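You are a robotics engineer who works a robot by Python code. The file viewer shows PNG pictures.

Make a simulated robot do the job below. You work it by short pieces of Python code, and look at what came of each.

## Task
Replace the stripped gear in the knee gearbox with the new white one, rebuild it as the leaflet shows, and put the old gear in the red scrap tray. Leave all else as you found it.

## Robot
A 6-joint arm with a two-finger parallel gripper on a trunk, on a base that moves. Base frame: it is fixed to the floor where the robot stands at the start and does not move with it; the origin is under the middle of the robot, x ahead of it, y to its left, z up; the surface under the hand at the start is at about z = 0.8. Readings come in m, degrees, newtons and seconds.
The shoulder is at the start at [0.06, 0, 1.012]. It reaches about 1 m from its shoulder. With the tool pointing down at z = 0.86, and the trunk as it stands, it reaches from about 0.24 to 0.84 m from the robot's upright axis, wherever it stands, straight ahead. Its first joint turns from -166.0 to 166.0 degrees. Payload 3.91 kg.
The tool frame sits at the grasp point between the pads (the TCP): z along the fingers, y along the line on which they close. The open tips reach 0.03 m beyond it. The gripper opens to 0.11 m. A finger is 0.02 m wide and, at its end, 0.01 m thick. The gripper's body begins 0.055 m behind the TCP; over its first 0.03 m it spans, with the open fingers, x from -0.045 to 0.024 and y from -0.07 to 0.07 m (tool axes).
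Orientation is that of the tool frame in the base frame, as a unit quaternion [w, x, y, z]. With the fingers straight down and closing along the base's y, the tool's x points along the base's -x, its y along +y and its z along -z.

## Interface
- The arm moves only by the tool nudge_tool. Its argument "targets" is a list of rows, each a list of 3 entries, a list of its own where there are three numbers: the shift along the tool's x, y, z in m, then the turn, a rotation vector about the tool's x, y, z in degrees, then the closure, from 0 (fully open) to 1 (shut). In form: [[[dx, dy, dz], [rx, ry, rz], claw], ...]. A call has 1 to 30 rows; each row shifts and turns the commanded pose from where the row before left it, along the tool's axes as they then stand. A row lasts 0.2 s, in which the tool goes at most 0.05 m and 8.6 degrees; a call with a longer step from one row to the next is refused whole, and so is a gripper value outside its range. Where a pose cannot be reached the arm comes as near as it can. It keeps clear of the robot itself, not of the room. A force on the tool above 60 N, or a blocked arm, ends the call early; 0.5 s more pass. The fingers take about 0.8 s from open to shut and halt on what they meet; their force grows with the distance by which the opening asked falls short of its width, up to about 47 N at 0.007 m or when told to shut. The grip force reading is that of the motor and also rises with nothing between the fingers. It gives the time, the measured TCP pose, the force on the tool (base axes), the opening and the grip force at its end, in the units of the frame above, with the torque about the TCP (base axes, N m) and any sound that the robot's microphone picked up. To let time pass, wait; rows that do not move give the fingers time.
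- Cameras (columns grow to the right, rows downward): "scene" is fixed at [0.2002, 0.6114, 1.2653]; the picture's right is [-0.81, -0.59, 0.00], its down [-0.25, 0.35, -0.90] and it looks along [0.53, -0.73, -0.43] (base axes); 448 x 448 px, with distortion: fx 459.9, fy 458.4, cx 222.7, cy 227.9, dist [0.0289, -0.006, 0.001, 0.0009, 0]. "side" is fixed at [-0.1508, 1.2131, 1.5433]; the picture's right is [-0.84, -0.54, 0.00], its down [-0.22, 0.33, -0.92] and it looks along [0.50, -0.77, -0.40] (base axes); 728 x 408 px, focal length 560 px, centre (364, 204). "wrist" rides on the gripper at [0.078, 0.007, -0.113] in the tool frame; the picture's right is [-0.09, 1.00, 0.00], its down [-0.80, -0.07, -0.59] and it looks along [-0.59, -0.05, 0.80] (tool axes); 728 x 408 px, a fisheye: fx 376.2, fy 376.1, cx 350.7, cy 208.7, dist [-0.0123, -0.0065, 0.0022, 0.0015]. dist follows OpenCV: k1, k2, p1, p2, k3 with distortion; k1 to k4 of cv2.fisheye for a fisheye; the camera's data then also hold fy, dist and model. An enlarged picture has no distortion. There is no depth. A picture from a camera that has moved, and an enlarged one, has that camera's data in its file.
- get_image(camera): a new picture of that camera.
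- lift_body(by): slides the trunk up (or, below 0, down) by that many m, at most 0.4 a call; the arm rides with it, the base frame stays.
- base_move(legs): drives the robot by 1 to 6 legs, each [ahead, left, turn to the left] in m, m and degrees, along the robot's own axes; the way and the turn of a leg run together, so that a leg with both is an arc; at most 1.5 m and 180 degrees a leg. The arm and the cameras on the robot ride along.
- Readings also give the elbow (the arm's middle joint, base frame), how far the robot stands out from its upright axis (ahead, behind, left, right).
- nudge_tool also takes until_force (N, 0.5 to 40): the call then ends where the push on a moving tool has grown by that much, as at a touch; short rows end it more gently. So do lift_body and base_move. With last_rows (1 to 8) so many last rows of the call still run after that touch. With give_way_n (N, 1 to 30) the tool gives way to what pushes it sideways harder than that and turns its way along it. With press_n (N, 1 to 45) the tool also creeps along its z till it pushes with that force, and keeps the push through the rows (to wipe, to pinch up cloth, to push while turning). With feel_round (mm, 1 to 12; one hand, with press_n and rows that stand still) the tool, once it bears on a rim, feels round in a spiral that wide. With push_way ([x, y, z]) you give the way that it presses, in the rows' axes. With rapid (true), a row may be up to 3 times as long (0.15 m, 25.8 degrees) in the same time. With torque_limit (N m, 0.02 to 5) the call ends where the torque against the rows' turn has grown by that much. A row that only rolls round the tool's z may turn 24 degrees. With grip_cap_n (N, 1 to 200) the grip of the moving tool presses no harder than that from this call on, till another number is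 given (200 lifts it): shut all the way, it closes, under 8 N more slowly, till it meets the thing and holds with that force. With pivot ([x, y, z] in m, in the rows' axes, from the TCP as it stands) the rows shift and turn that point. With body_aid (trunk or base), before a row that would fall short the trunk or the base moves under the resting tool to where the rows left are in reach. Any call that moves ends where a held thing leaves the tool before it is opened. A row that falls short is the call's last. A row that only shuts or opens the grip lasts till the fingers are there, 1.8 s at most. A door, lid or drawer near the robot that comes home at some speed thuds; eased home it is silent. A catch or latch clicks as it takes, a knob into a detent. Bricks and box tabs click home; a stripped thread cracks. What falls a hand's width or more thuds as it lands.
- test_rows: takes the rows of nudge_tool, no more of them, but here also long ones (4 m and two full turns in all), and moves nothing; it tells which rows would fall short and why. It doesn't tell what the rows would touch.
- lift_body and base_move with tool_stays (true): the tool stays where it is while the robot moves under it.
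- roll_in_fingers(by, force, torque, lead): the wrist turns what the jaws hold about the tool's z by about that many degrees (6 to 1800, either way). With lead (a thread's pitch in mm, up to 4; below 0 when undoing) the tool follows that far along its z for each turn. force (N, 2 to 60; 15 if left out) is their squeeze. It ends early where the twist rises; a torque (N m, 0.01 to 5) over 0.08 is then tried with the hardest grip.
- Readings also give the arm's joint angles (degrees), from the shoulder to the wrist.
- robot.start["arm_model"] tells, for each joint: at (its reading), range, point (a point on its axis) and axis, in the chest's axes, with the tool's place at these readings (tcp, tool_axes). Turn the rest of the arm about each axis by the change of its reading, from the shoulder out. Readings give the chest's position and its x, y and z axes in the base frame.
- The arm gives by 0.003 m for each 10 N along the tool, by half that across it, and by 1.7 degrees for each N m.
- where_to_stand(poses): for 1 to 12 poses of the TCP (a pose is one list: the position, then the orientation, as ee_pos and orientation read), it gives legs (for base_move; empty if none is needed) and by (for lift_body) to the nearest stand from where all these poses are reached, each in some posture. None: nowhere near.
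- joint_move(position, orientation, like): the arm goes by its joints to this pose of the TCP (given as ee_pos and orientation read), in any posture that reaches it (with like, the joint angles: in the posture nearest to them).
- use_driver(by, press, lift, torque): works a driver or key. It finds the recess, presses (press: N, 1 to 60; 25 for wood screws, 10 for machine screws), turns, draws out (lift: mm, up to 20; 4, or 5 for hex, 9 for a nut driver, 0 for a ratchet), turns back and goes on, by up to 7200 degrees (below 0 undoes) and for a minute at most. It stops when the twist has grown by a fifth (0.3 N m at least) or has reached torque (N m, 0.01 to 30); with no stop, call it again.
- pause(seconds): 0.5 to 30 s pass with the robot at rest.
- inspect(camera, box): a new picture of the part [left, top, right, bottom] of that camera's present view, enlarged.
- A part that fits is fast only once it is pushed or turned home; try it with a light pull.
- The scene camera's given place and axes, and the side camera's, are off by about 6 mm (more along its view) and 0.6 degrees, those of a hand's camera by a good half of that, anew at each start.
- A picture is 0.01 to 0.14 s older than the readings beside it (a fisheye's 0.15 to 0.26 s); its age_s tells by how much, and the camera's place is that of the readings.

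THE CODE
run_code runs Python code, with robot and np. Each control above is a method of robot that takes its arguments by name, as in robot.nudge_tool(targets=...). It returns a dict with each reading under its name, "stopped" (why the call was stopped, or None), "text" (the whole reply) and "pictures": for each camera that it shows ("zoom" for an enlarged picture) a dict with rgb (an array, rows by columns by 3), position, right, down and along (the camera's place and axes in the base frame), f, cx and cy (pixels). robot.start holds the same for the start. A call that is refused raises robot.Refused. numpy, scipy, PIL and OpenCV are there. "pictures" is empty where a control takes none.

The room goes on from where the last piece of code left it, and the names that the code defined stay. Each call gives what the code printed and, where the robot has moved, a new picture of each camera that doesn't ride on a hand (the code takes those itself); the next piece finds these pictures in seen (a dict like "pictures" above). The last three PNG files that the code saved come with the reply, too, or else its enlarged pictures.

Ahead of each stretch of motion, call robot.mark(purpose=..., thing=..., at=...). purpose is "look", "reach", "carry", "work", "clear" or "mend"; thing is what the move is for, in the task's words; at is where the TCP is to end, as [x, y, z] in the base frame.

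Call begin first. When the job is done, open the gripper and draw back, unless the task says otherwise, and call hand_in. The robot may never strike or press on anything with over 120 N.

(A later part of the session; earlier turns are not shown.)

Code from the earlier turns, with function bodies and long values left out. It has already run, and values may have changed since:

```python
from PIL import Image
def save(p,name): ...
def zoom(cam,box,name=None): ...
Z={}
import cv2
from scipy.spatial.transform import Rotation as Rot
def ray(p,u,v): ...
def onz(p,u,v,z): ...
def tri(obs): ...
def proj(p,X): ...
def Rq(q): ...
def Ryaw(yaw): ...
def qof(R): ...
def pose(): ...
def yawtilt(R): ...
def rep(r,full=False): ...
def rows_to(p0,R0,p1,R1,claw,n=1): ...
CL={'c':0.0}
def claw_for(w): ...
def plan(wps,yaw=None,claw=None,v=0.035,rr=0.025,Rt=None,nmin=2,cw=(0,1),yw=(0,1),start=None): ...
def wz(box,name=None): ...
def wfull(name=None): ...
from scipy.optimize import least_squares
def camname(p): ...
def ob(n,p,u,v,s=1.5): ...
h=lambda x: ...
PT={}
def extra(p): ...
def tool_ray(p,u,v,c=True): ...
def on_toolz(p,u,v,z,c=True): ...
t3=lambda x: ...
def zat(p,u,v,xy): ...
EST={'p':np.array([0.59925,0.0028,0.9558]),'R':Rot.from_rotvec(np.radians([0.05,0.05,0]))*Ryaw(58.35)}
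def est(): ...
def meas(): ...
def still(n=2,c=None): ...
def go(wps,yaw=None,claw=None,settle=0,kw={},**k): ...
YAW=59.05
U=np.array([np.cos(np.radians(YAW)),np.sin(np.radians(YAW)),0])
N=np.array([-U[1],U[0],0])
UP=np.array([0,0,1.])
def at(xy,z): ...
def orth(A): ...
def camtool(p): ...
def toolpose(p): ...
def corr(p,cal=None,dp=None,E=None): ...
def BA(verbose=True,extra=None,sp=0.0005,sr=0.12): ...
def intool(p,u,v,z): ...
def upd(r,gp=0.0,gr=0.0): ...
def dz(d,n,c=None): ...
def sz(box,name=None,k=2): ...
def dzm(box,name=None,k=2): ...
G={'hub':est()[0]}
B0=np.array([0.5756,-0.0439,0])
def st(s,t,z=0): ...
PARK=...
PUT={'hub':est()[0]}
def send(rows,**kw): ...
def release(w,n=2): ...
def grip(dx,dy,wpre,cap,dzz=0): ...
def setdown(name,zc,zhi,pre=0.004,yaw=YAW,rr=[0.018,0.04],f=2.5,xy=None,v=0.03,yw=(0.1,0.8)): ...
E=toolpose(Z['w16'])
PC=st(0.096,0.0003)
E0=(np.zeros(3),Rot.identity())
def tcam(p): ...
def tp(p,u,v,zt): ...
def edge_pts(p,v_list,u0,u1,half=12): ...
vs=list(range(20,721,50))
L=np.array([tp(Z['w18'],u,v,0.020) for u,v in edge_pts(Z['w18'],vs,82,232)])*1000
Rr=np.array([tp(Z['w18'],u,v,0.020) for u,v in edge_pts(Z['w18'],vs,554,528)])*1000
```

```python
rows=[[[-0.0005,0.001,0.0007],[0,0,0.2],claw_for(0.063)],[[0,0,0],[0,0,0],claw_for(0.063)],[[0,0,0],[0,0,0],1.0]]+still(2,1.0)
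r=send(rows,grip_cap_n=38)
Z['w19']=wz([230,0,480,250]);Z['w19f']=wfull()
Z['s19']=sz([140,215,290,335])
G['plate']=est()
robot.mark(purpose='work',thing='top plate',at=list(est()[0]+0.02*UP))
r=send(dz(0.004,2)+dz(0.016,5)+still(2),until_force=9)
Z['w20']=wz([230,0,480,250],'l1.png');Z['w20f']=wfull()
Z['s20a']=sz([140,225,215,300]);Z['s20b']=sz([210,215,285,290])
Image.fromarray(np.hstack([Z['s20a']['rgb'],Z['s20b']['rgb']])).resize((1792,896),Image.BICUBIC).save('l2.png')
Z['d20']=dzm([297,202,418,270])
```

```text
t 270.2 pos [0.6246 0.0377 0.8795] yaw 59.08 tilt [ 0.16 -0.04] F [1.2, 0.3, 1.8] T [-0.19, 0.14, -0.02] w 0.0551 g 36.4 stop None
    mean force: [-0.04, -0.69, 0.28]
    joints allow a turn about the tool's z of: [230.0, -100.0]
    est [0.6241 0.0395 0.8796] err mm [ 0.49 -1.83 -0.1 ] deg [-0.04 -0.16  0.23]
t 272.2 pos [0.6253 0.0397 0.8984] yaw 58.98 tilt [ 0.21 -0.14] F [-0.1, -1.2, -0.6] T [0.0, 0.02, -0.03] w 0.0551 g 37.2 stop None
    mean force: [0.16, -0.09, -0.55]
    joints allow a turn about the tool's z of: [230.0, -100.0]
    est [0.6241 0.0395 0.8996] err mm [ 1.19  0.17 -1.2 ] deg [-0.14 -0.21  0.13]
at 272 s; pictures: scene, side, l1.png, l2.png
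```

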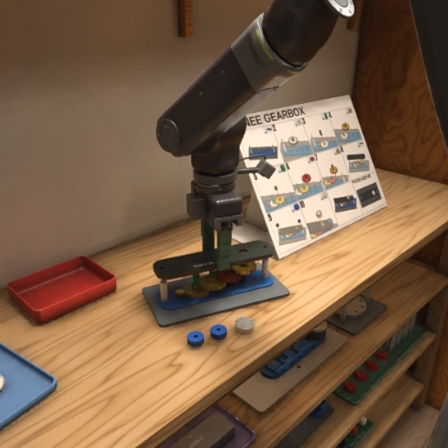

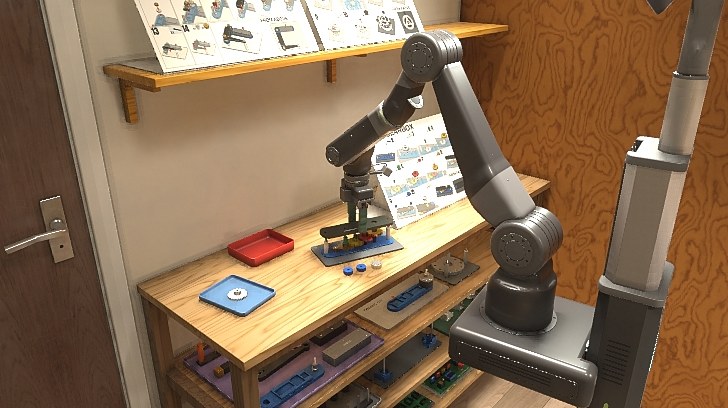

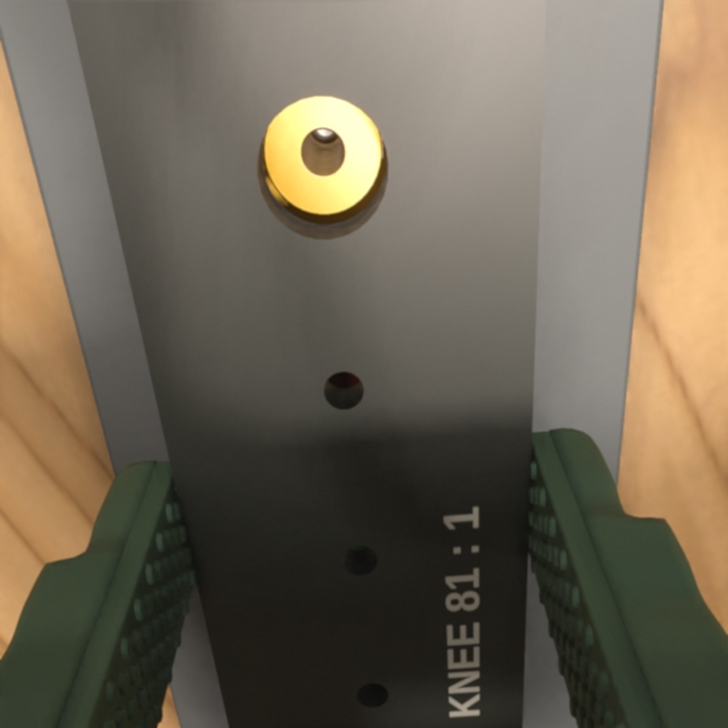

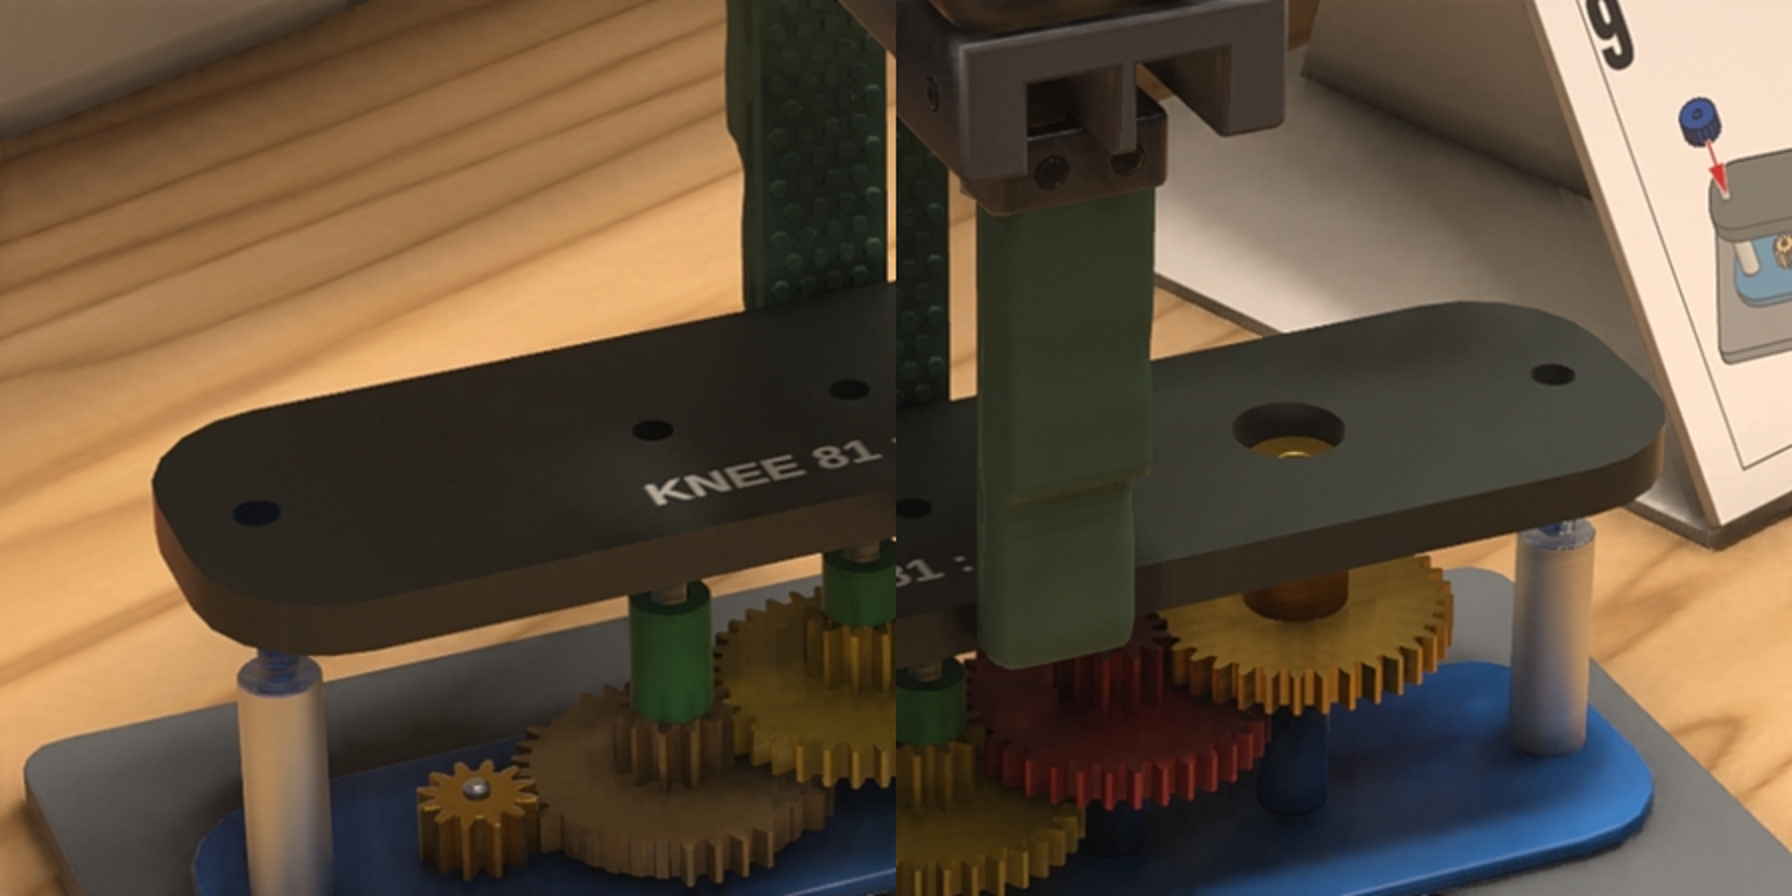

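```python
PARK['plate']=st(0.126,-0.115)
robot.mark(purpose='carry',thing='top plate',at=list(at(PARK['plate'],0.832)))
r=setdown('plate',0.832,0.928,pre=0.005,yaw=None,rr=[0.014,0.025],v=0.025)
Z['w21']=wz([230,0,480,250],'l1.png')
Z['s21a']=sz([140,235,215,310]);Z['s21b']=sz([210,225,285,300])
Image.fromarray(np.hstack([Z['s21a']['rgb'],Z['s21b']['rgb']])).resize((1792,896),Image.BICUBIC).save('l2.png')
Z['d21']=dzm([297,202,418,270],'l3.png')
```

```text
t 275.3 pos [0.7381 0.0039 0.838 ] yaw 58.98 tilt [ 0.21 -0.14] F [-0.6, -0.5, -2.6] T [-0.01, -0.01, -0.01] w 0.0551 g 36.9 stop None
    joints allow a turn about the tool's z of: [230.0, -100.0]
    est [0.739 0.005 0.837] err mm [-0.93 -1.12  1.  ] deg [-0.14 -0.21  0.13]
t 277.6 pos [0.74   0.0042 0.8315] yaw 58.98 tilt [ 0.21 -0.14] F [0.1, 0.3, -0.6] T [0.04, -0.04, 0.0] w 0.0551 g 36.6 stop stopped in row 9: the force on the tool changed by as much as was asked; the commanded pose now lies on the row's line, as far along as the tool got
    joints allow a turn about the tool's z of: [230.0, -100.0]
    stopped in row 9: the force on the tool changed by as much as was asked; the commanded pose now lies on the row's line, as far along as the tool got
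    est [0.739  0.005  0.8315] err mm [ 0.97 -0.82  0.  ] deg [-0.14 -0.21  0.13]
at 278 s; pictures: scene, side, l1.png, l2.png, l3.png
```

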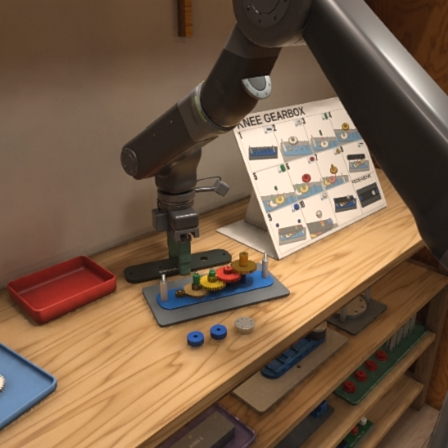

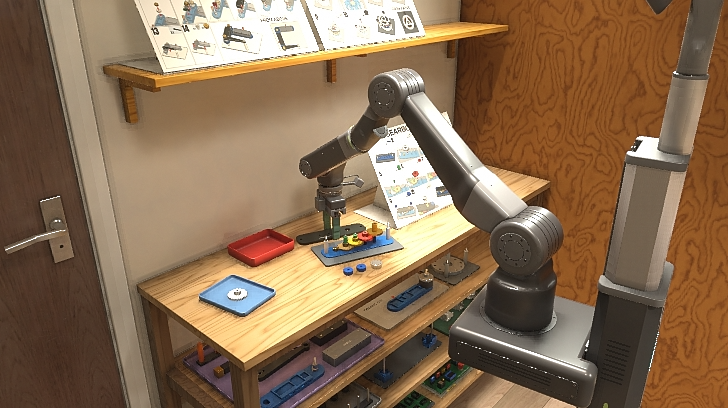

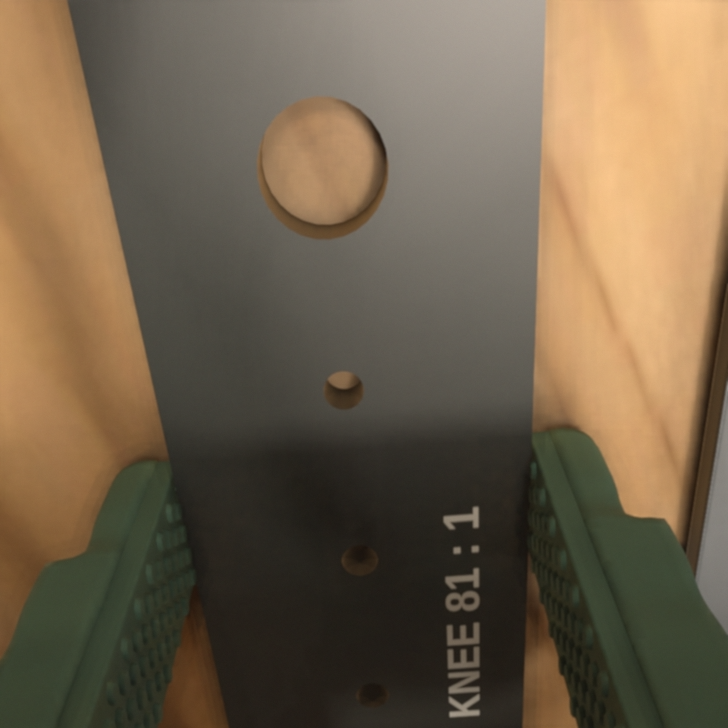

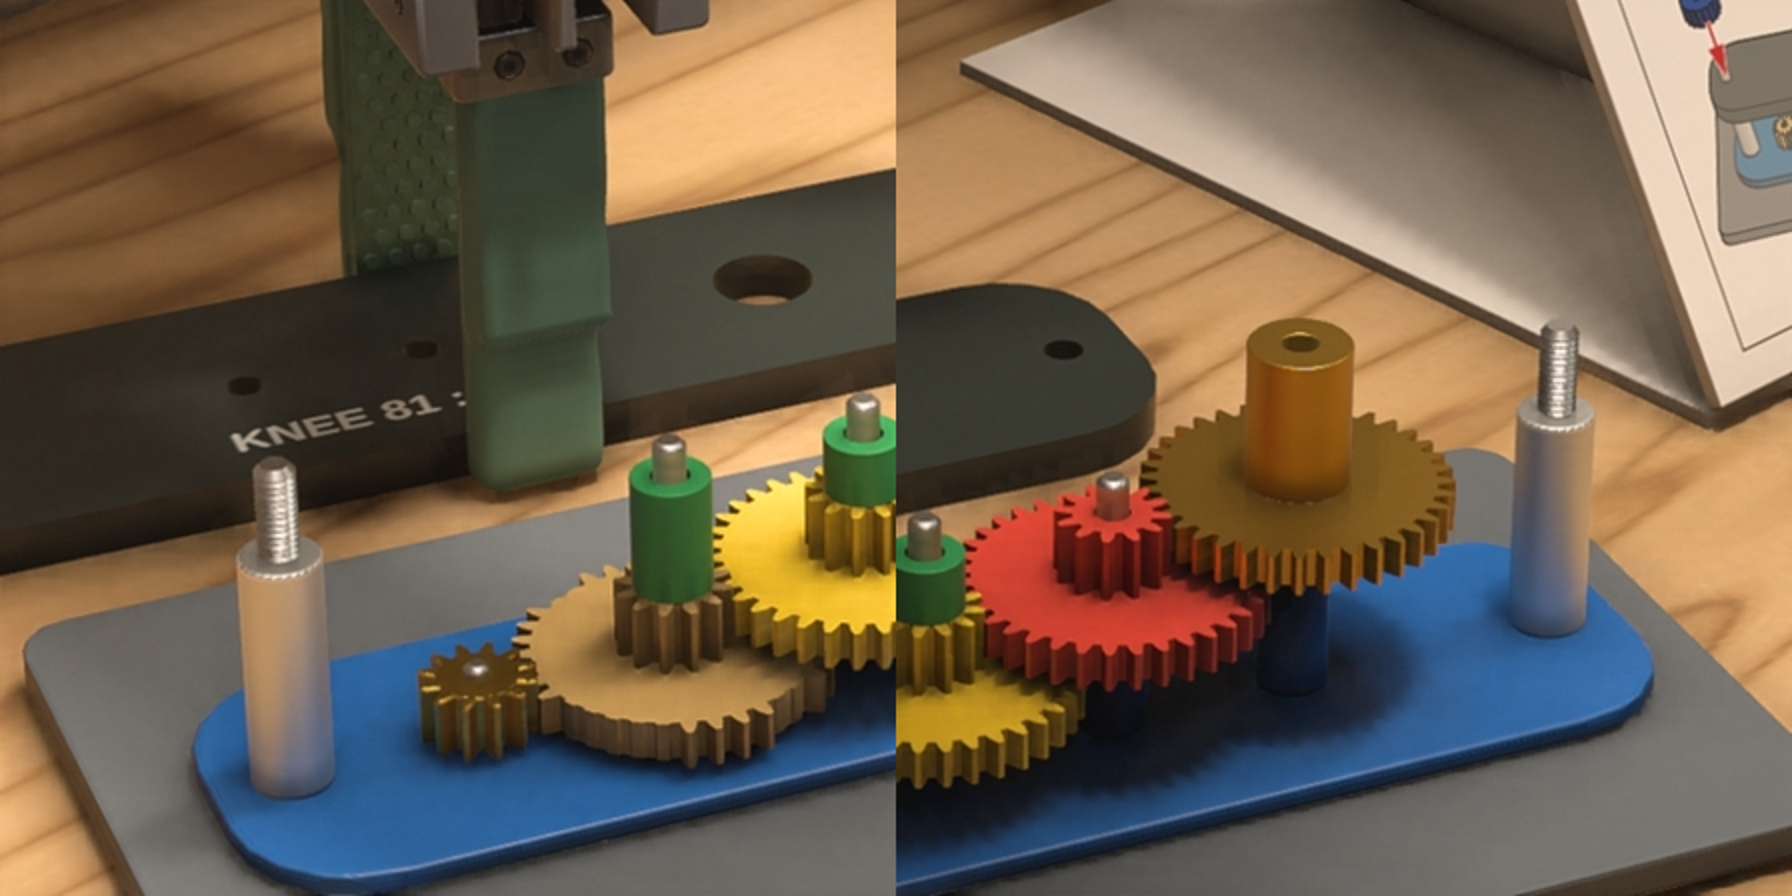

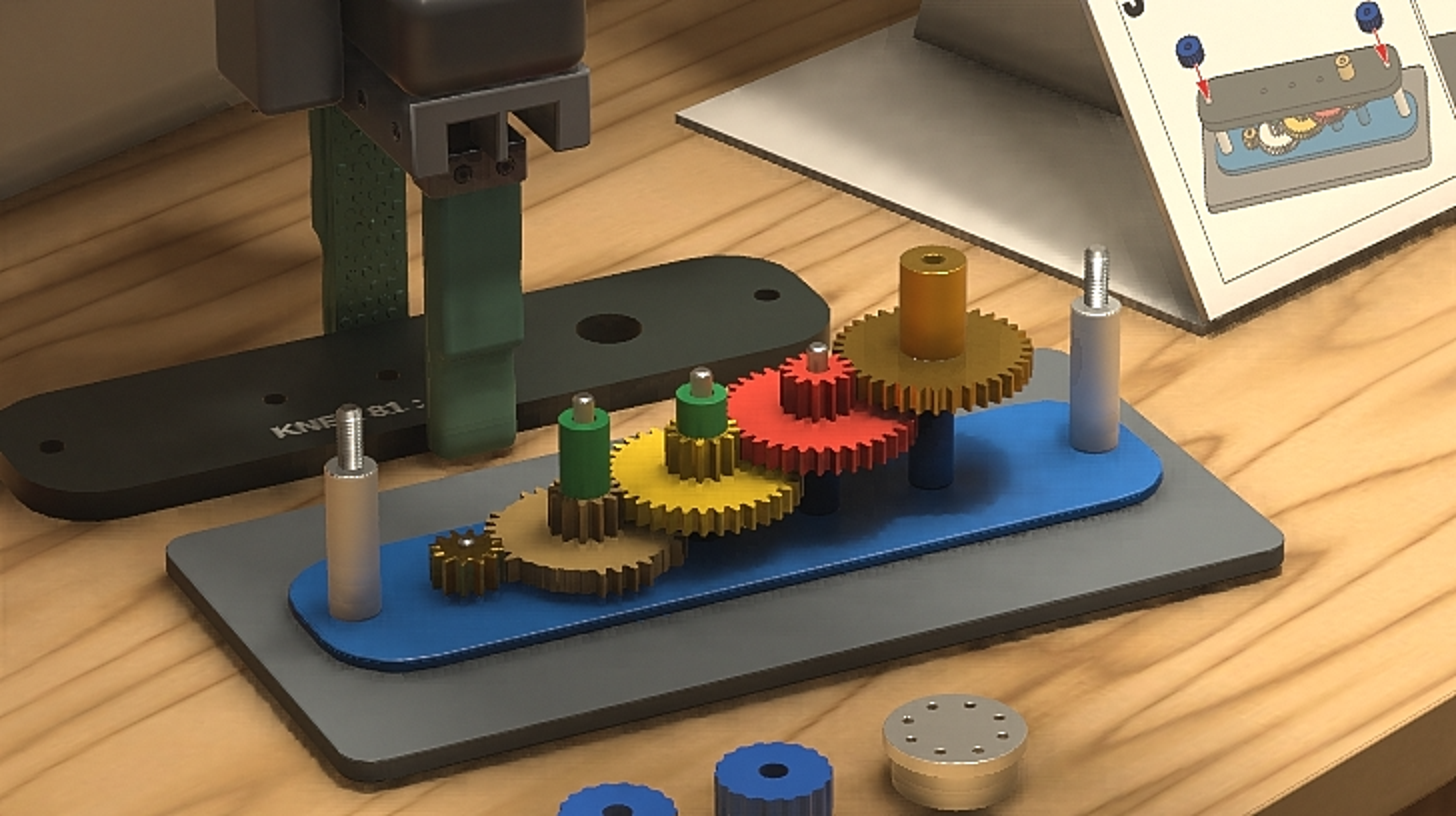

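```python
SH={'B':0.0,'4':0.044,'3':0.074,'2':0.104,'1':0.134,'m':0.164,'A':0.192}
def axisz(p,u,v,k,r=0.0):
    c=st(SH[k],0.0004);o=corr(p)['position'];d=(c-o)[:2];d/=np.linalg.norm(d)
    X=zat(p,u,v,c[:2]-d*r);return round(X[2],4),round(float((X[:2]-c[:2]+d*r)@np.array([-d[1],d[0]]))*1000,2)
A_=lambda u,v:(Z['s21a'],h(u),h(v));B_=lambda u,v:(Z['s21b'],h(u-896),h(v))
for n,pp,k,r_ in [('studA top',A_(274,462),'A',0),('pillarA top',A_(280,556),'A',0),('pillar A foot',A_(292,798),'A',0.006),('motor pinion top',A_(478,674),'m',0),
 ('sh1 top',A_(668,440),'1',0),('ls top',A_(671,475),'1',0),('ls bottom',A_(673,603),'1',0.006),('pin1 bottom',A_(675,672),'1',0.0087),('wheel1 top edge',A_(692,737),'1',0.0237),('wheel1 bottom',A_(692,767),'1',0.0237),
 ('sh2 top',A_(862,399),'2',0),('ss top',A_(863,433),'2',0),('ss bottom',A_(863,507),'2',0.006),('wheel2 top',A_(862,640),'2',0.0237),('wheel2 bot',A_(862,670),'2',0.0237),
 ('sh3 top',B_(1112,478),'3',0),('pin3 top',B_(1112,512),'3',0),('wheel3 top',B_(1112,660),'3',0.0237),('wheel3 bot',B_(1112,690),'3',0.0237),
 ('out top',B_(1301,342),'4',0),('wheel4 top',B_(1298,564),'4',0.0237),('wheel4 bot',B_(1298,595),'4',0.0237),('studB top',B_(1560,325),'B',0),('pillarB top',B_(1556,413),'B',0),('pillarB foot',B_(1549,635),'B',0.006)]:
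    print(n,axisz(*pp,k,r_))
```

```text
studA top (np.float64(0.8674), 0.43)
pillarA top (np.float64(0.8521), 0.46)
pillar A foot (np.float64(0.8156), 1.0)
motor pinion top (np.float64(0.8253), 0.4)
sh1 top (np.float64(0.8572), 0.32)
ls top (np.float64(0.8514), 0.04)
ls bottom (np.float64(0.8335), 0.31)
pin1 bottom (np.float64(0.8235), 0.32)
wheel1 top edge (np.float64(0.8221), -1.82)
wheel1 bottom (np.float64(0.8171), -1.7)
sh2 top (np.float64(0.857), 0.22)
ss top (np.float64(0.8513), 0.13)
ss bottom (np.float64(0.8424), 0.27)
wheel2 top (np.float64(0.8309), 0.66)
wheel2 bot (np.float64(0.8258), 0.71)
sh3 top (np.float64(0.8569), 0.16)
pin3 top (np.float64(0.8511), 0.14)
wheel3 top (np.float64(0.8401), 0.06)
wheel3 bot (np.float64(0.835), 0.04)
out top (np.float64(0.8733), -0.44)
wheel4 top (np.float64(0.8492), -0.65)
wheel4 bot (np.float64(0.8439), -0.75)
studB top (np.float64(0.8667), -0.25)
pillarB top (np.float64(0.8515), -0.22)
pillarB foot (np.float64(0.8156), -0.62)
at 278 s; pictures: none, as the robot has not moved
```

```python
robot.mark(purpose='clear',thing='top plate',at=list(at(PUT['plate'],0.90)))
r=send(release(0.070,1))
def sp(k,z): return st(SH[k],0.0004,z)
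robot.mark(purpose='reach',thing='output gear',at=list(sp('4',0.8818)))
r=go([at(PUT['plate'],0.925),sp('4',0.925),sp('4',0.8818)],rr=[0.03,0.02],v=0.028,settle=3,yaw=YAW,claw=claw_for(0.032),cw=(0.25,0.6))
Z['w22']=wz([270,60,440,230],'l1.png')
print(proj(corr(Z['w22'],E=est()),sp('4',0.8733)),camtool(Z['w22'])[0])
```

```text
t 278.2 pos [0.7399 0.0038 0.8304] yaw 58.98 tilt [ 0.16 -0.04] F [0.1, 0.1, 0.1] T [0.01, 0.01, 0.0] w 0.0702 g 0.0 stop None
    mean force: [-0.13, 0.15, -0.18]
    joints allow a turn about the tool's z of: [230.0, -100.0]
    est [0.739  0.005  0.8315] err mm [ 0.87 -1.22 -1.1 ] deg [-0.04 -0.16  0.13]
t 281.7 pos [ 0.5982 -0.0062  0.8792] yaw 59.08 tilt [ 0.21 -0.14] F [0.1, -0.1, -0.3] T [0.0, 0.01, 0.05] w 0.0322 g 0.1 stop None
    mean force: [-0.04, 0.33, -0.11]
    joints allow a turn about the tool's z of: [240.0, -100.0]
    est [ 0.5979 -0.006   0.8818] err mm [ 0.31 -0.24 -2.6 ] deg [-0.14 -0.21  0.03]
[[355.2053 548.7613]] [ 0.5985 -0.0071  0.8799]
at 282 s; pictures: scene, side, l1.png
```

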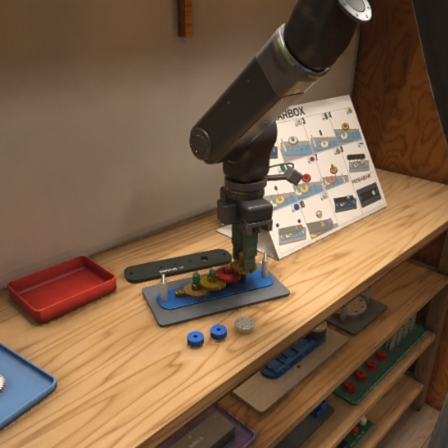

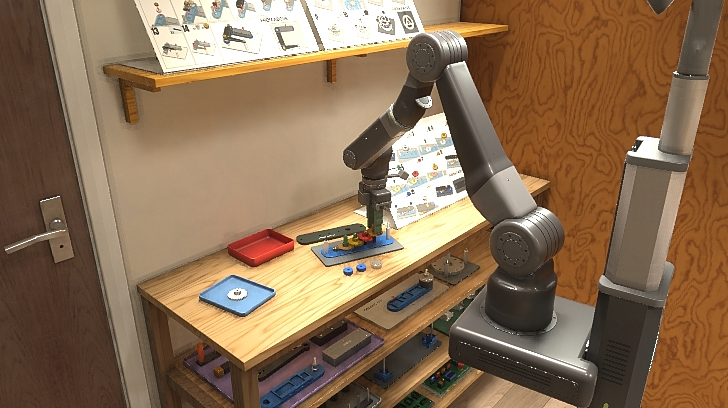

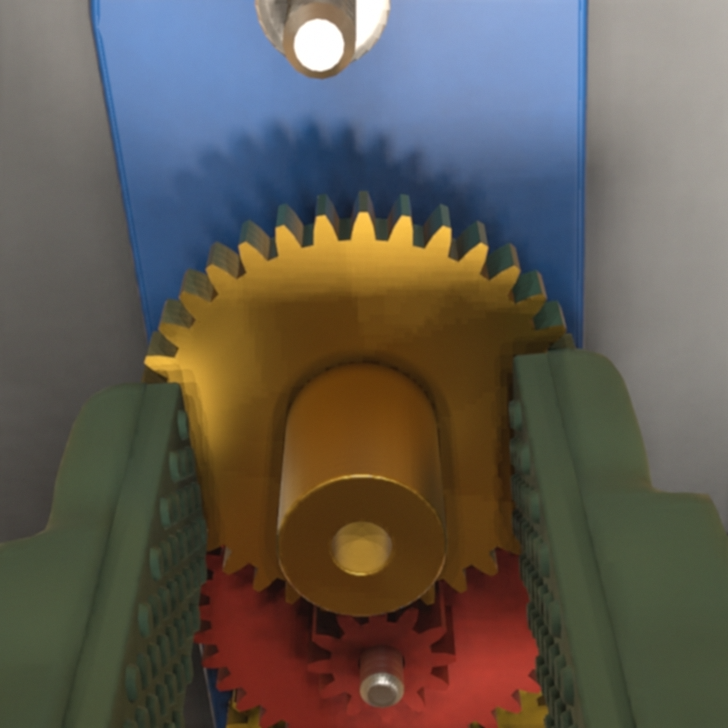

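```python
def fitpose(items,sz_=0.002,verbose=True):
    # items: (picture, model point, u, v, sigma); returns the tool pose in the gearbox's map
    e0,R0=toolpose(items[0][0])
    def res(x):
        E=(e0+x[:3],Rot.from_rotvec(x[3:])*R0);R=[]
        for p,X,u,v,s in items: R+=list((proj(corr(p,E=E),X)[0]-[u,v])/s)
        return np.r_[R,x[:2]/0.005,x[2]/sz_,x[3:5]/np.radians(0.15),x[5]/np.radians(0.5)]
    s=least_squares(res,np.zeros(6),x_scale=1e-3);x=s.x
    E=(e0+x[:3],Rot.from_rotvec(x[3:])*R0)
    if verbose:
        d=E[0]-B0;print('fit s %.2f t %.2f z %.2f'%(d@U*1000,d@N*1000,d[2]*1000),'yaw %.2f'%yawtilt(E[1])[0],'tilt',yawtilt(E[1])[1].round(2),'res',s.fun[:2*len(items)].round(1),'sd z %.2f'%(1000*np.sqrt(np.linalg.inv(s.jac.T@s.jac)[2,2])))
    return E
p=Z['w22']
E=fitpose([(p,sp('B',0.867),319,45,1.5),(p,sp('3',0.857),381.5,690,1.5),(p,sp('4',0.8733),361.5,548,3)])
print(tp(p,361.5,548,E[0][2]-0.8733)*1000, np.linalg.norm(tp(p,278,548,E[0][2]-0.8733)-tp(p,445,544,E[0][2]-0.8733)))
```

```text
fit s 44.18 t -0.20 z 881.52 yaw 59.29 tilt [ 0.17 -0.13] res [-0.1 -0.1  0.1  0.1  0.1  0.1] sd z 0.46
[0.2111 0.6113 8.2247] 0.01570139891662813
at 282 s; pictures: none, as the robot has not moved
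```

```python
EST['p']=E[0].copy()
r=grip(0.0002,0.0006,0.022,20)
Z['w23']=wz([270,60,440,230]);G['out']=est()
robot.mark(purpose='carry',thing='output gear',at=list(at(PARK['out'],0.8405)))
r=send(dz(0.004,2)+dz(0.026,6)+still(2),until_force=6)
Z['w24']=wz([270,30,440,200],'l1.png')
Z['s24']=sz([210,215,285,290],'l2.png')
```

```text
t 283.9 pos [ 0.5973 -0.0061  0.8806] yaw 59.18 tilt [-0.1  -0.06] F [-0.3, 0.6, 1.1] T [-0.01, 0.01, -0.03] w 0.0153 g 18.9 stop None
    mean force: [0.02, 0.27, -0.11]
    joints allow a turn about the tool's z of: [240.0, -100.0]
    est [ 0.5979 -0.006   0.8815] err mm [-0.58 -0.12 -0.92] deg [-0.06  0.1   0.13]
t 286.1 pos [ 0.5974 -0.0072  0.9107] yaw 59.18 tilt [-0.16  0.04] F [0.1, -0.8, -1.2] T [0.04, 0.03, 0.01] w 0.0153 g 18.5 stop None
    mean force: [0.3, 0.47, -1.32]
    joints allow a turn about the tool's z of: [240.0, -100.0]
    est [ 0.5979 -0.006   0.9115] err mm [-0.48 -1.22 -0.82] deg [0.04 0.16 0.13]
at 286 s; pictures: scene, side, l1.png, l2.png
```

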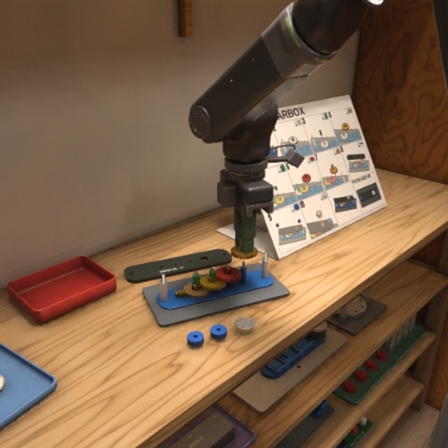

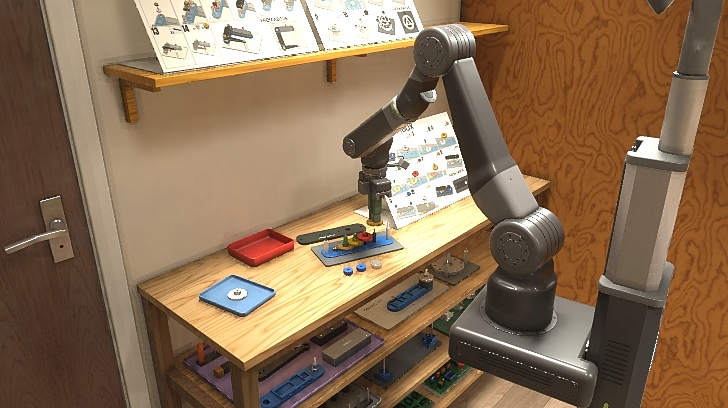

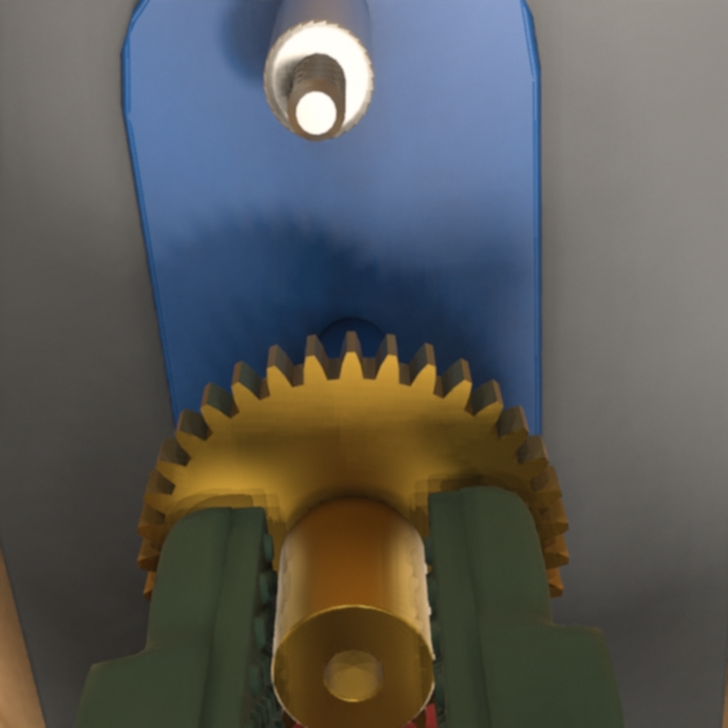

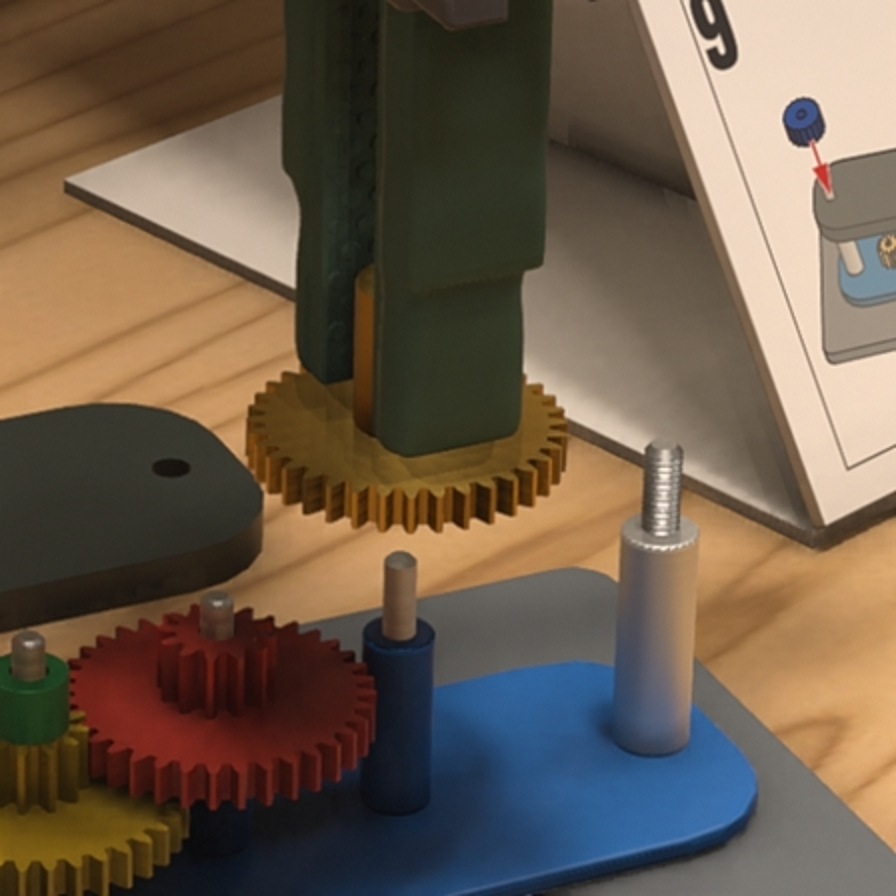

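```python
def setdown(name,zc,zhi,pre=0.004,yaw=None,rr=[0.018,0.04],f=2.5,xy=None,v=0.03,yw=(0.1,0.8),extra=0.004):
    xy=PARK[name] if xy is None else xy
    w=[at(xy,zhi),at(xy,zc+pre)]
    if abs(est()[0][2]-zhi)>0.003: w=[at(est()[0],zhi)]+w
    else: rr=rr[1:]
    r=go(w,yaw=yaw,rr=rr,v=v,yw=yw)
    n=int(round((pre+extra)/0.001))
    r=send(dz(-n*0.001,n),until_force=f)
    if r['stopped']: 
        print('    contact at',est()[0][2],'expected',zc)
        if abs(est()[0][2]-zc)<0.002: EST['p'][2]=0.5*(EST['p'][2]+zc)
    PUT[name]=est()[0]
    return r
r=setdown('out',0.8406,0.922,rr=[0.008,0.04])
Z['w25']=wz([270,60,440,230],'l1.png')
assert r['stopped']
robot.mark(purpose='clear',thing='output gear',at=list(at(PUT['out'],0.90)))
r=send(release(0.030,1))
robot.mark(purpose='reach',thing='short green spacer',at=list(sp('2',0.871)))
r=go([at(PUT['out'],0.915),sp('2',0.915),sp('2',0.8715)],rr=[0.025,0.02],v=0.028,settle=3,yaw=YAW,claw=claw_for(0.030))
Z['w26']=wz([270,60,440,230],'l2.png')
print(proj(corr(Z['w26'],E=est()),[sp('3',0.857),sp('2',0.857),sp('1',0.857)]))
```

```text
t 289.3 pos [0.5944 0.2197 0.8448] yaw 59.18 tilt [-0.1  -0.06] F [0.0, -1.0, -1.1] T [0.02, -0.01, -0.01] w 0.0153 g 18.6 stop None
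    joints allow a turn about the tool's z of: [210.0, -130.0]
    est [0.5935 0.2194 0.8446] err mm [0.86 0.35 0.2 ] deg [-0.06  0.1   0.13]
t 291.2 pos [0.5943 0.2195 0.8393] yaw 59.18 tilt [-0.1  -0.06] F [0.0, -0.2, -0.9] T [0.02, 0.0, 0.01] w 0.0153 g 19.2 stop stopped in row 7: the force on the tool changed by as much as was asked; the commanded pose now lies on the row's line, as far along as the tool got
    joints allow a turn about the tool's z of: [210.0, -130.0]
    stopped in row 7: the force on the tool changed by as much as was asked; the commanded pose now lies on the row's line, as far along as the tool got
    est [0.5935 0.2194 0.8393] err mm [0.76 0.15 0.  ] deg [-0.06  0.1   0.13]
    contact at 0.8393 expected 0.8406
t 292.1 pos [0.5928 0.2197 0.8404] yaw 59.18 tilt [-0.1  -0.06] F [0.6, 0.1, 0.6] T [-0.01, -0.01, 0.03] w 0.0303 g 0.0 stop None
    mean force: [-0.14, -0.13, -0.41]
    joints allow a turn about the tool's z of: [210.0, -130.0]
    est [0.5935 0.2194 0.8399] err mm [-0.74  0.35  0.45] deg [-0.06  0.1   0.13]
t 295.5 pos [0.6285 0.0437 0.8737] yaw 59.18 tilt [-0.26 -0.01] F [-0.3, 0.8, -0.1] T [0.0, -0.01, 0.0] w 0.0303 g 0.1 stop None
    mean force: [0.18, -0.5, 0.09]
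    joints allow a turn about the tool's z of: [230.0, -110.0]
    est [0.6287 0.0455 0.8715] err mm [-0.24 -1.8   2.2 ] deg [-0.01  0.26  0.13]
[[325.4063 217.3701]
 [354.9992 515.2689]
 [378.1686 748.5052]]
at 296 s; pictures: scene, side, l1.png, l2.png
```

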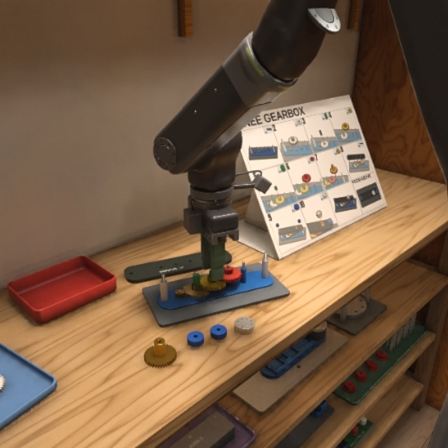

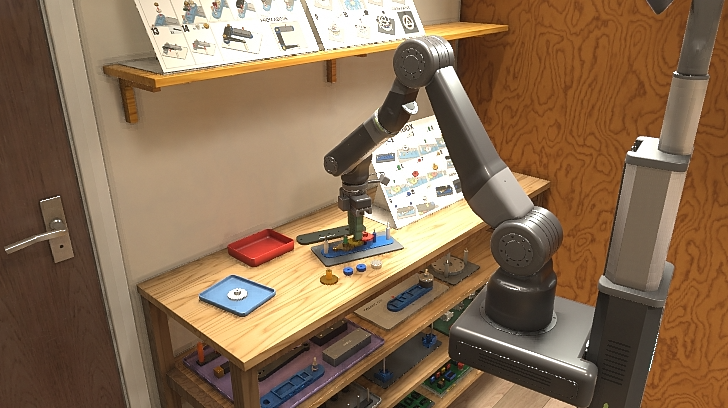

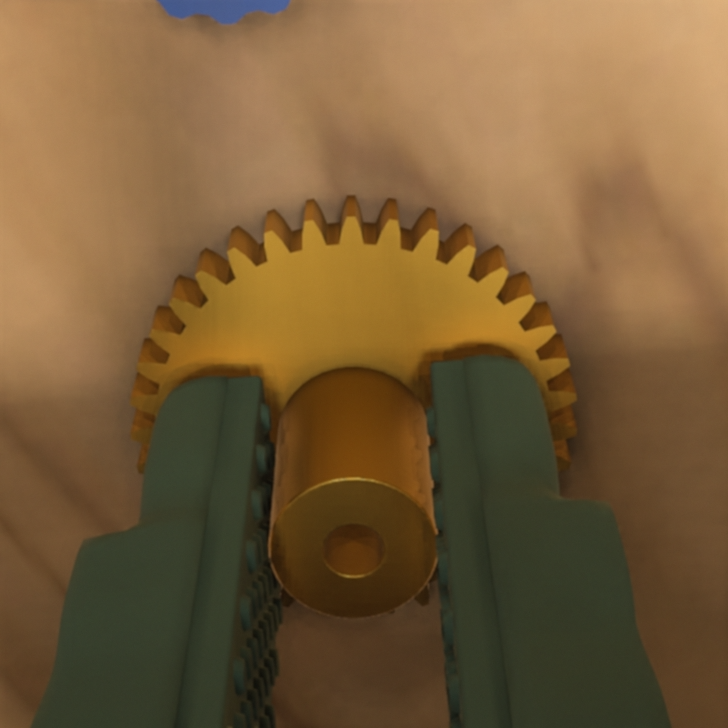

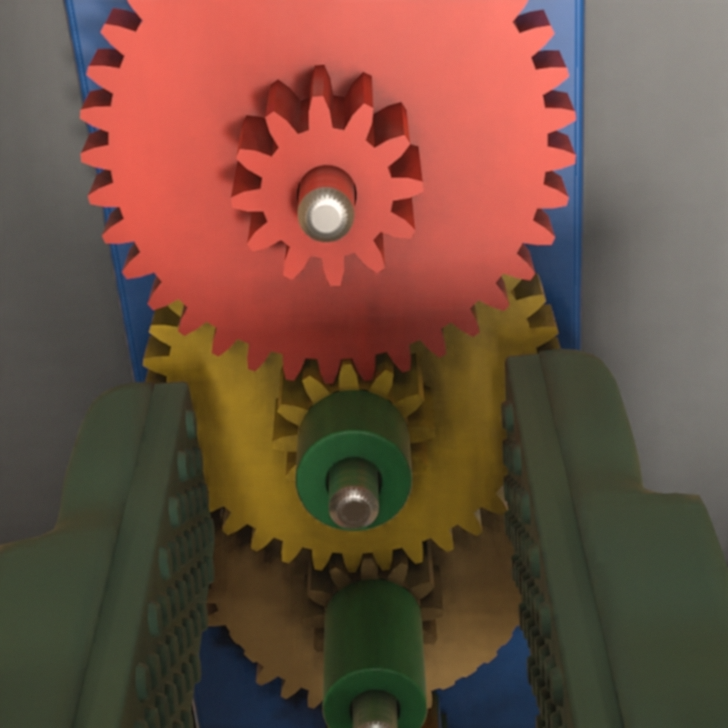

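```python
p=Z['w26']
E=fitpose([(p,sp('3',0.857),326,215,1.5),(p,sp('2',0.857),353,511,1.5)],sz_=0.0015)
zt=est()[0][2]-0.8513
d=tp(p,353.5,481,zt);print(d*1000,np.linalg.norm(tp(p,296,483,zt)-tp(p,411,479,zt)))
r=grip(float(d[0]),float(d[1]),0.018,12)
Z['w27']=wz([270,60,440,230],'l1.png');G['ss']=est()
robot.mark(purpose='carry',thing='short green spacer',at=list(at(PARK['ss'],0.833)))
r=send(dz(0.004,2)+dz(0.018,4)+still(2),until_force=6)
Z['w28']=wz([270,60,440,230],'l2.png')
Z['s28']=sz([175,230,250,305],'l3.png')
```

```text
fit s 103.54 t 0.54 z 873.23 yaw 59.35 tilt [-0.28 -0.04] res [-0.2  0.2  0.2 -0.3] sd z 0.79
[ 0.525 -0.088 20.2  ] 0.011558732889827164
t 298.2 pos [0.6282 0.0439 0.8728] yaw 59.18 tilt [0.1  0.06] F [0.2, 0.0, 2.2] T [0.04, -0.02, -0.01] w 0.0114 g 10.7 stop None
    mean force: [0.11, 0.56, 1.06]
    joints allow a turn about the tool's z of: [230.0, -110.0]
    est [0.6285 0.045  0.8715] err mm [-0.35 -1.1   1.3 ] deg [ 0.06 -0.1   0.13]
t 300.0 pos [0.629  0.0456 0.8928] yaw 59.18 tilt [0. 0.] F [-0.3, -1.0, 0.0] T [0.02, 0.0, 0.03] w 0.0114 g 10.2 stop None
    mean force: [-0.04, -0.3, 0.02]
    joints allow a turn about the tool's z of: [230.0, -110.0]
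    est [0.6285 0.045  0.8935] err mm [ 0.45  0.6  -0.7 ] deg [0.   0.   0.13]
at 300 s; pictures: scene, side, l1.png, l2.png, l3.png
```

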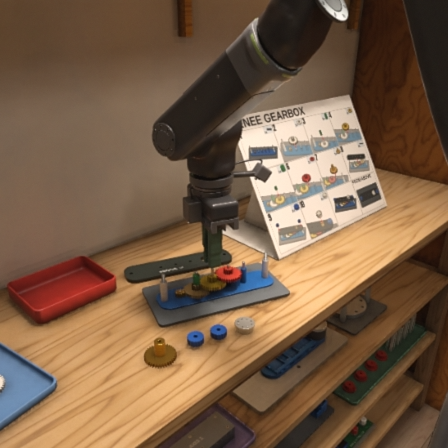

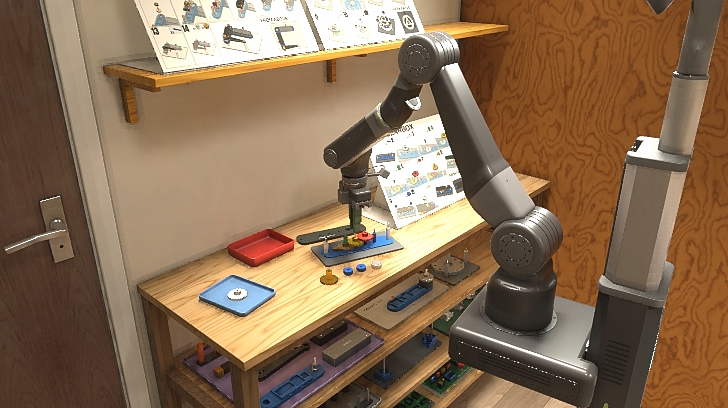

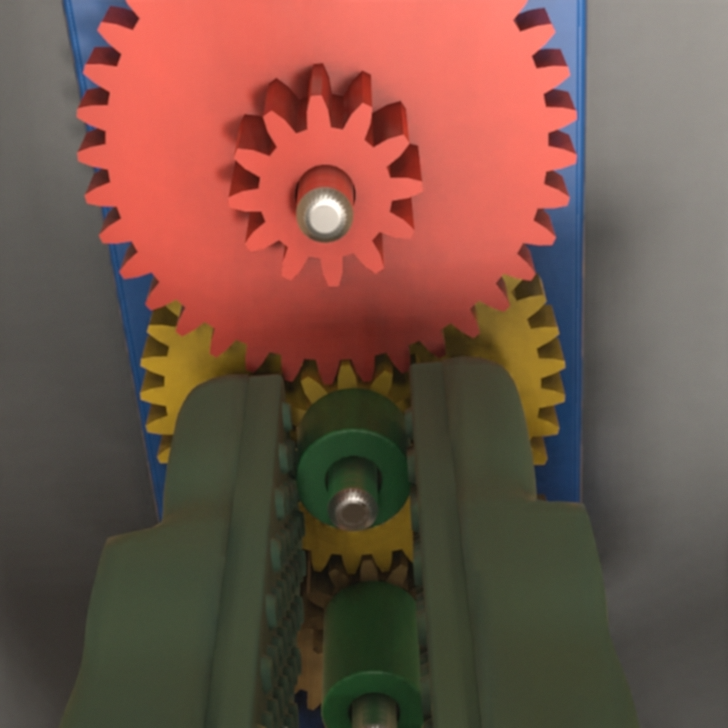

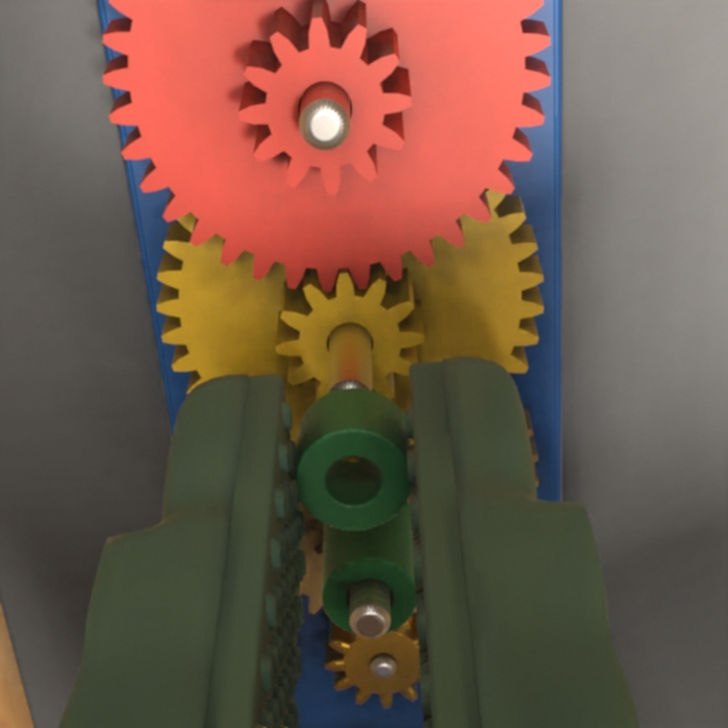

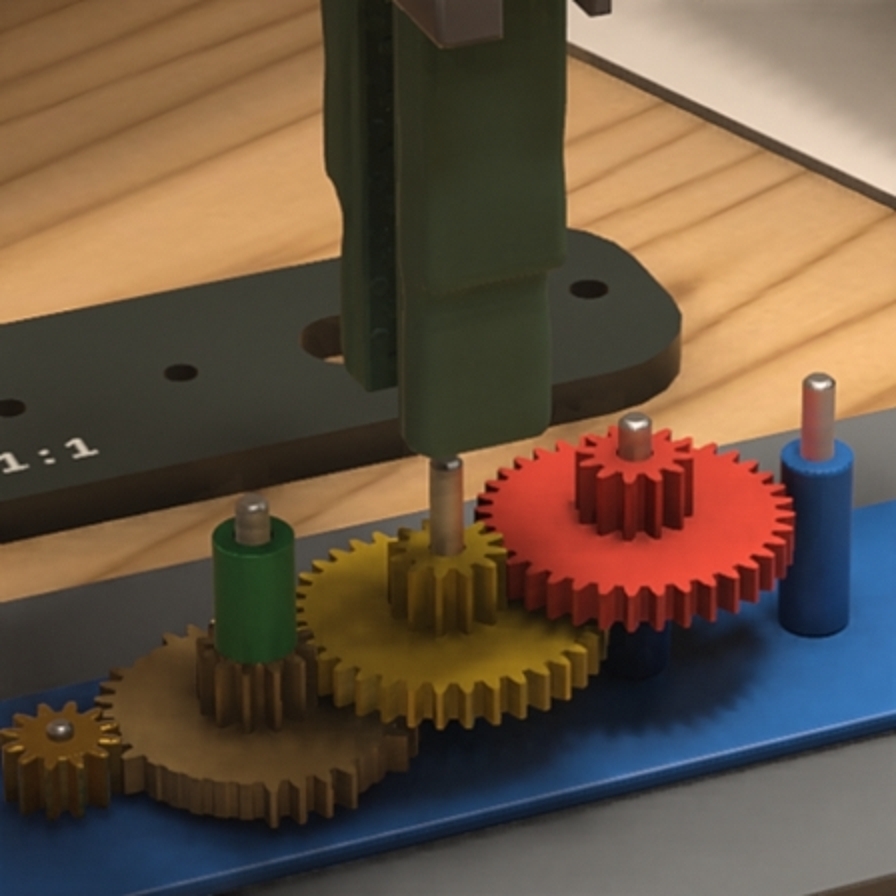

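```python
r=setdown('ss',0.833,0.912,rr=[0.012,0.04],f=2.0)
Z['w29']=wz([270,60,440,230],'l1.png')
assert r['stopped']
robot.mark(purpose='clear',thing='short green spacer',at=list(at(PUT['ss'],0.90)))
r=send(release(0.028,1))
YG=YAW+15
robot.mark(purpose='reach',thing='red gear',at=list(sp('3',0.87)))
r=go([at(PUT['ss'],0.912),sp('3',0.912),sp('3',0.8698)],rr=[0.04,0.018],v=0.03,settle=3,yaw=YG,claw=claw_for(0.030),yw=(0.15,0.7))
Z['w30']=wz([270,60,440,230],'l2.png')
print(proj(corr(Z['w30'],E=est()),[sp('4',0.857),sp('3',0.857),sp('2',0.857)]))
```

```text
t 303.3 pos [0.7164 0.2496 0.8358] yaw 59.18 tilt [0. 0.] F [0.5, 0.7, 0.3] T [0.0, -0.01, -0.02] w 0.0114 g 10.9 stop None
    joints allow a turn about the tool's z of: [210.0, -130.0]
    est [0.717  0.2503 0.837 ] err mm [-0.62 -0.65 -1.2 ] deg [0.   0.   0.13]
t 305.1 pos [0.7166 0.2489 0.8325] yaw 59.18 tilt [0. 0.] F [-0.1, 0.1, -0.1] T [-0.01, 0.0, -0.01] w 0.0114 g 11.0 stop stopped in row 7: the force on the tool changed by as much as was asked; the commanded pose now lies on the row's line, as far along as the tool got
    joints allow a turn about the tool's z of: [210.0, -130.0]
    stopped in row 7: the force on the tool changed by as much as was asked; the commanded pose now lies on the row's line, as far along as the tool got
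    est [0.717  0.2503 0.8325] err mm [-0.42 -1.35  0.  ] deg [0.   0.   0.13]
    contact at 0.8325 expected 0.833
t 305.8 pos [0.7165 0.2512 0.8345] yaw 59.18 tilt [-0.1  -0.06] F [0.1, -0.2, 0.7] T [-0.01, -0.03, -0.04] w 0.0282 g 0.1 stop None
    mean force: [-0.12, 0.28, 0.0]
    joints allow a turn about the tool's z of: [210.0, -130.0]
    est [0.717  0.2503 0.8327] err mm [-0.52  0.95  1.75] deg [-0.06  0.1   0.13]
t 309.7 pos [0.6131 0.0178 0.8705] yaw 73.99 tilt [-0.11 -0.23] F [0.5, 0.2, 0.4] T [-0.02, 0.02, 0.01] w 0.0293 g 0.0 stop None
    mean force: [0.38, 0.02, -0.14]
    joints allow a turn about the tool's z of: [250.0, -90.0]
    est [0.6133 0.0198 0.8698] err mm [-0.21 -1.97  0.7 ] deg [-0.23  0.11 -0.06]
[[417.3411 228.5638]
 [355.0562 524.531 ]
 [306.2803 756.3057]]
at 310 s; pictures: scene, side, l1.png, l2.png
```

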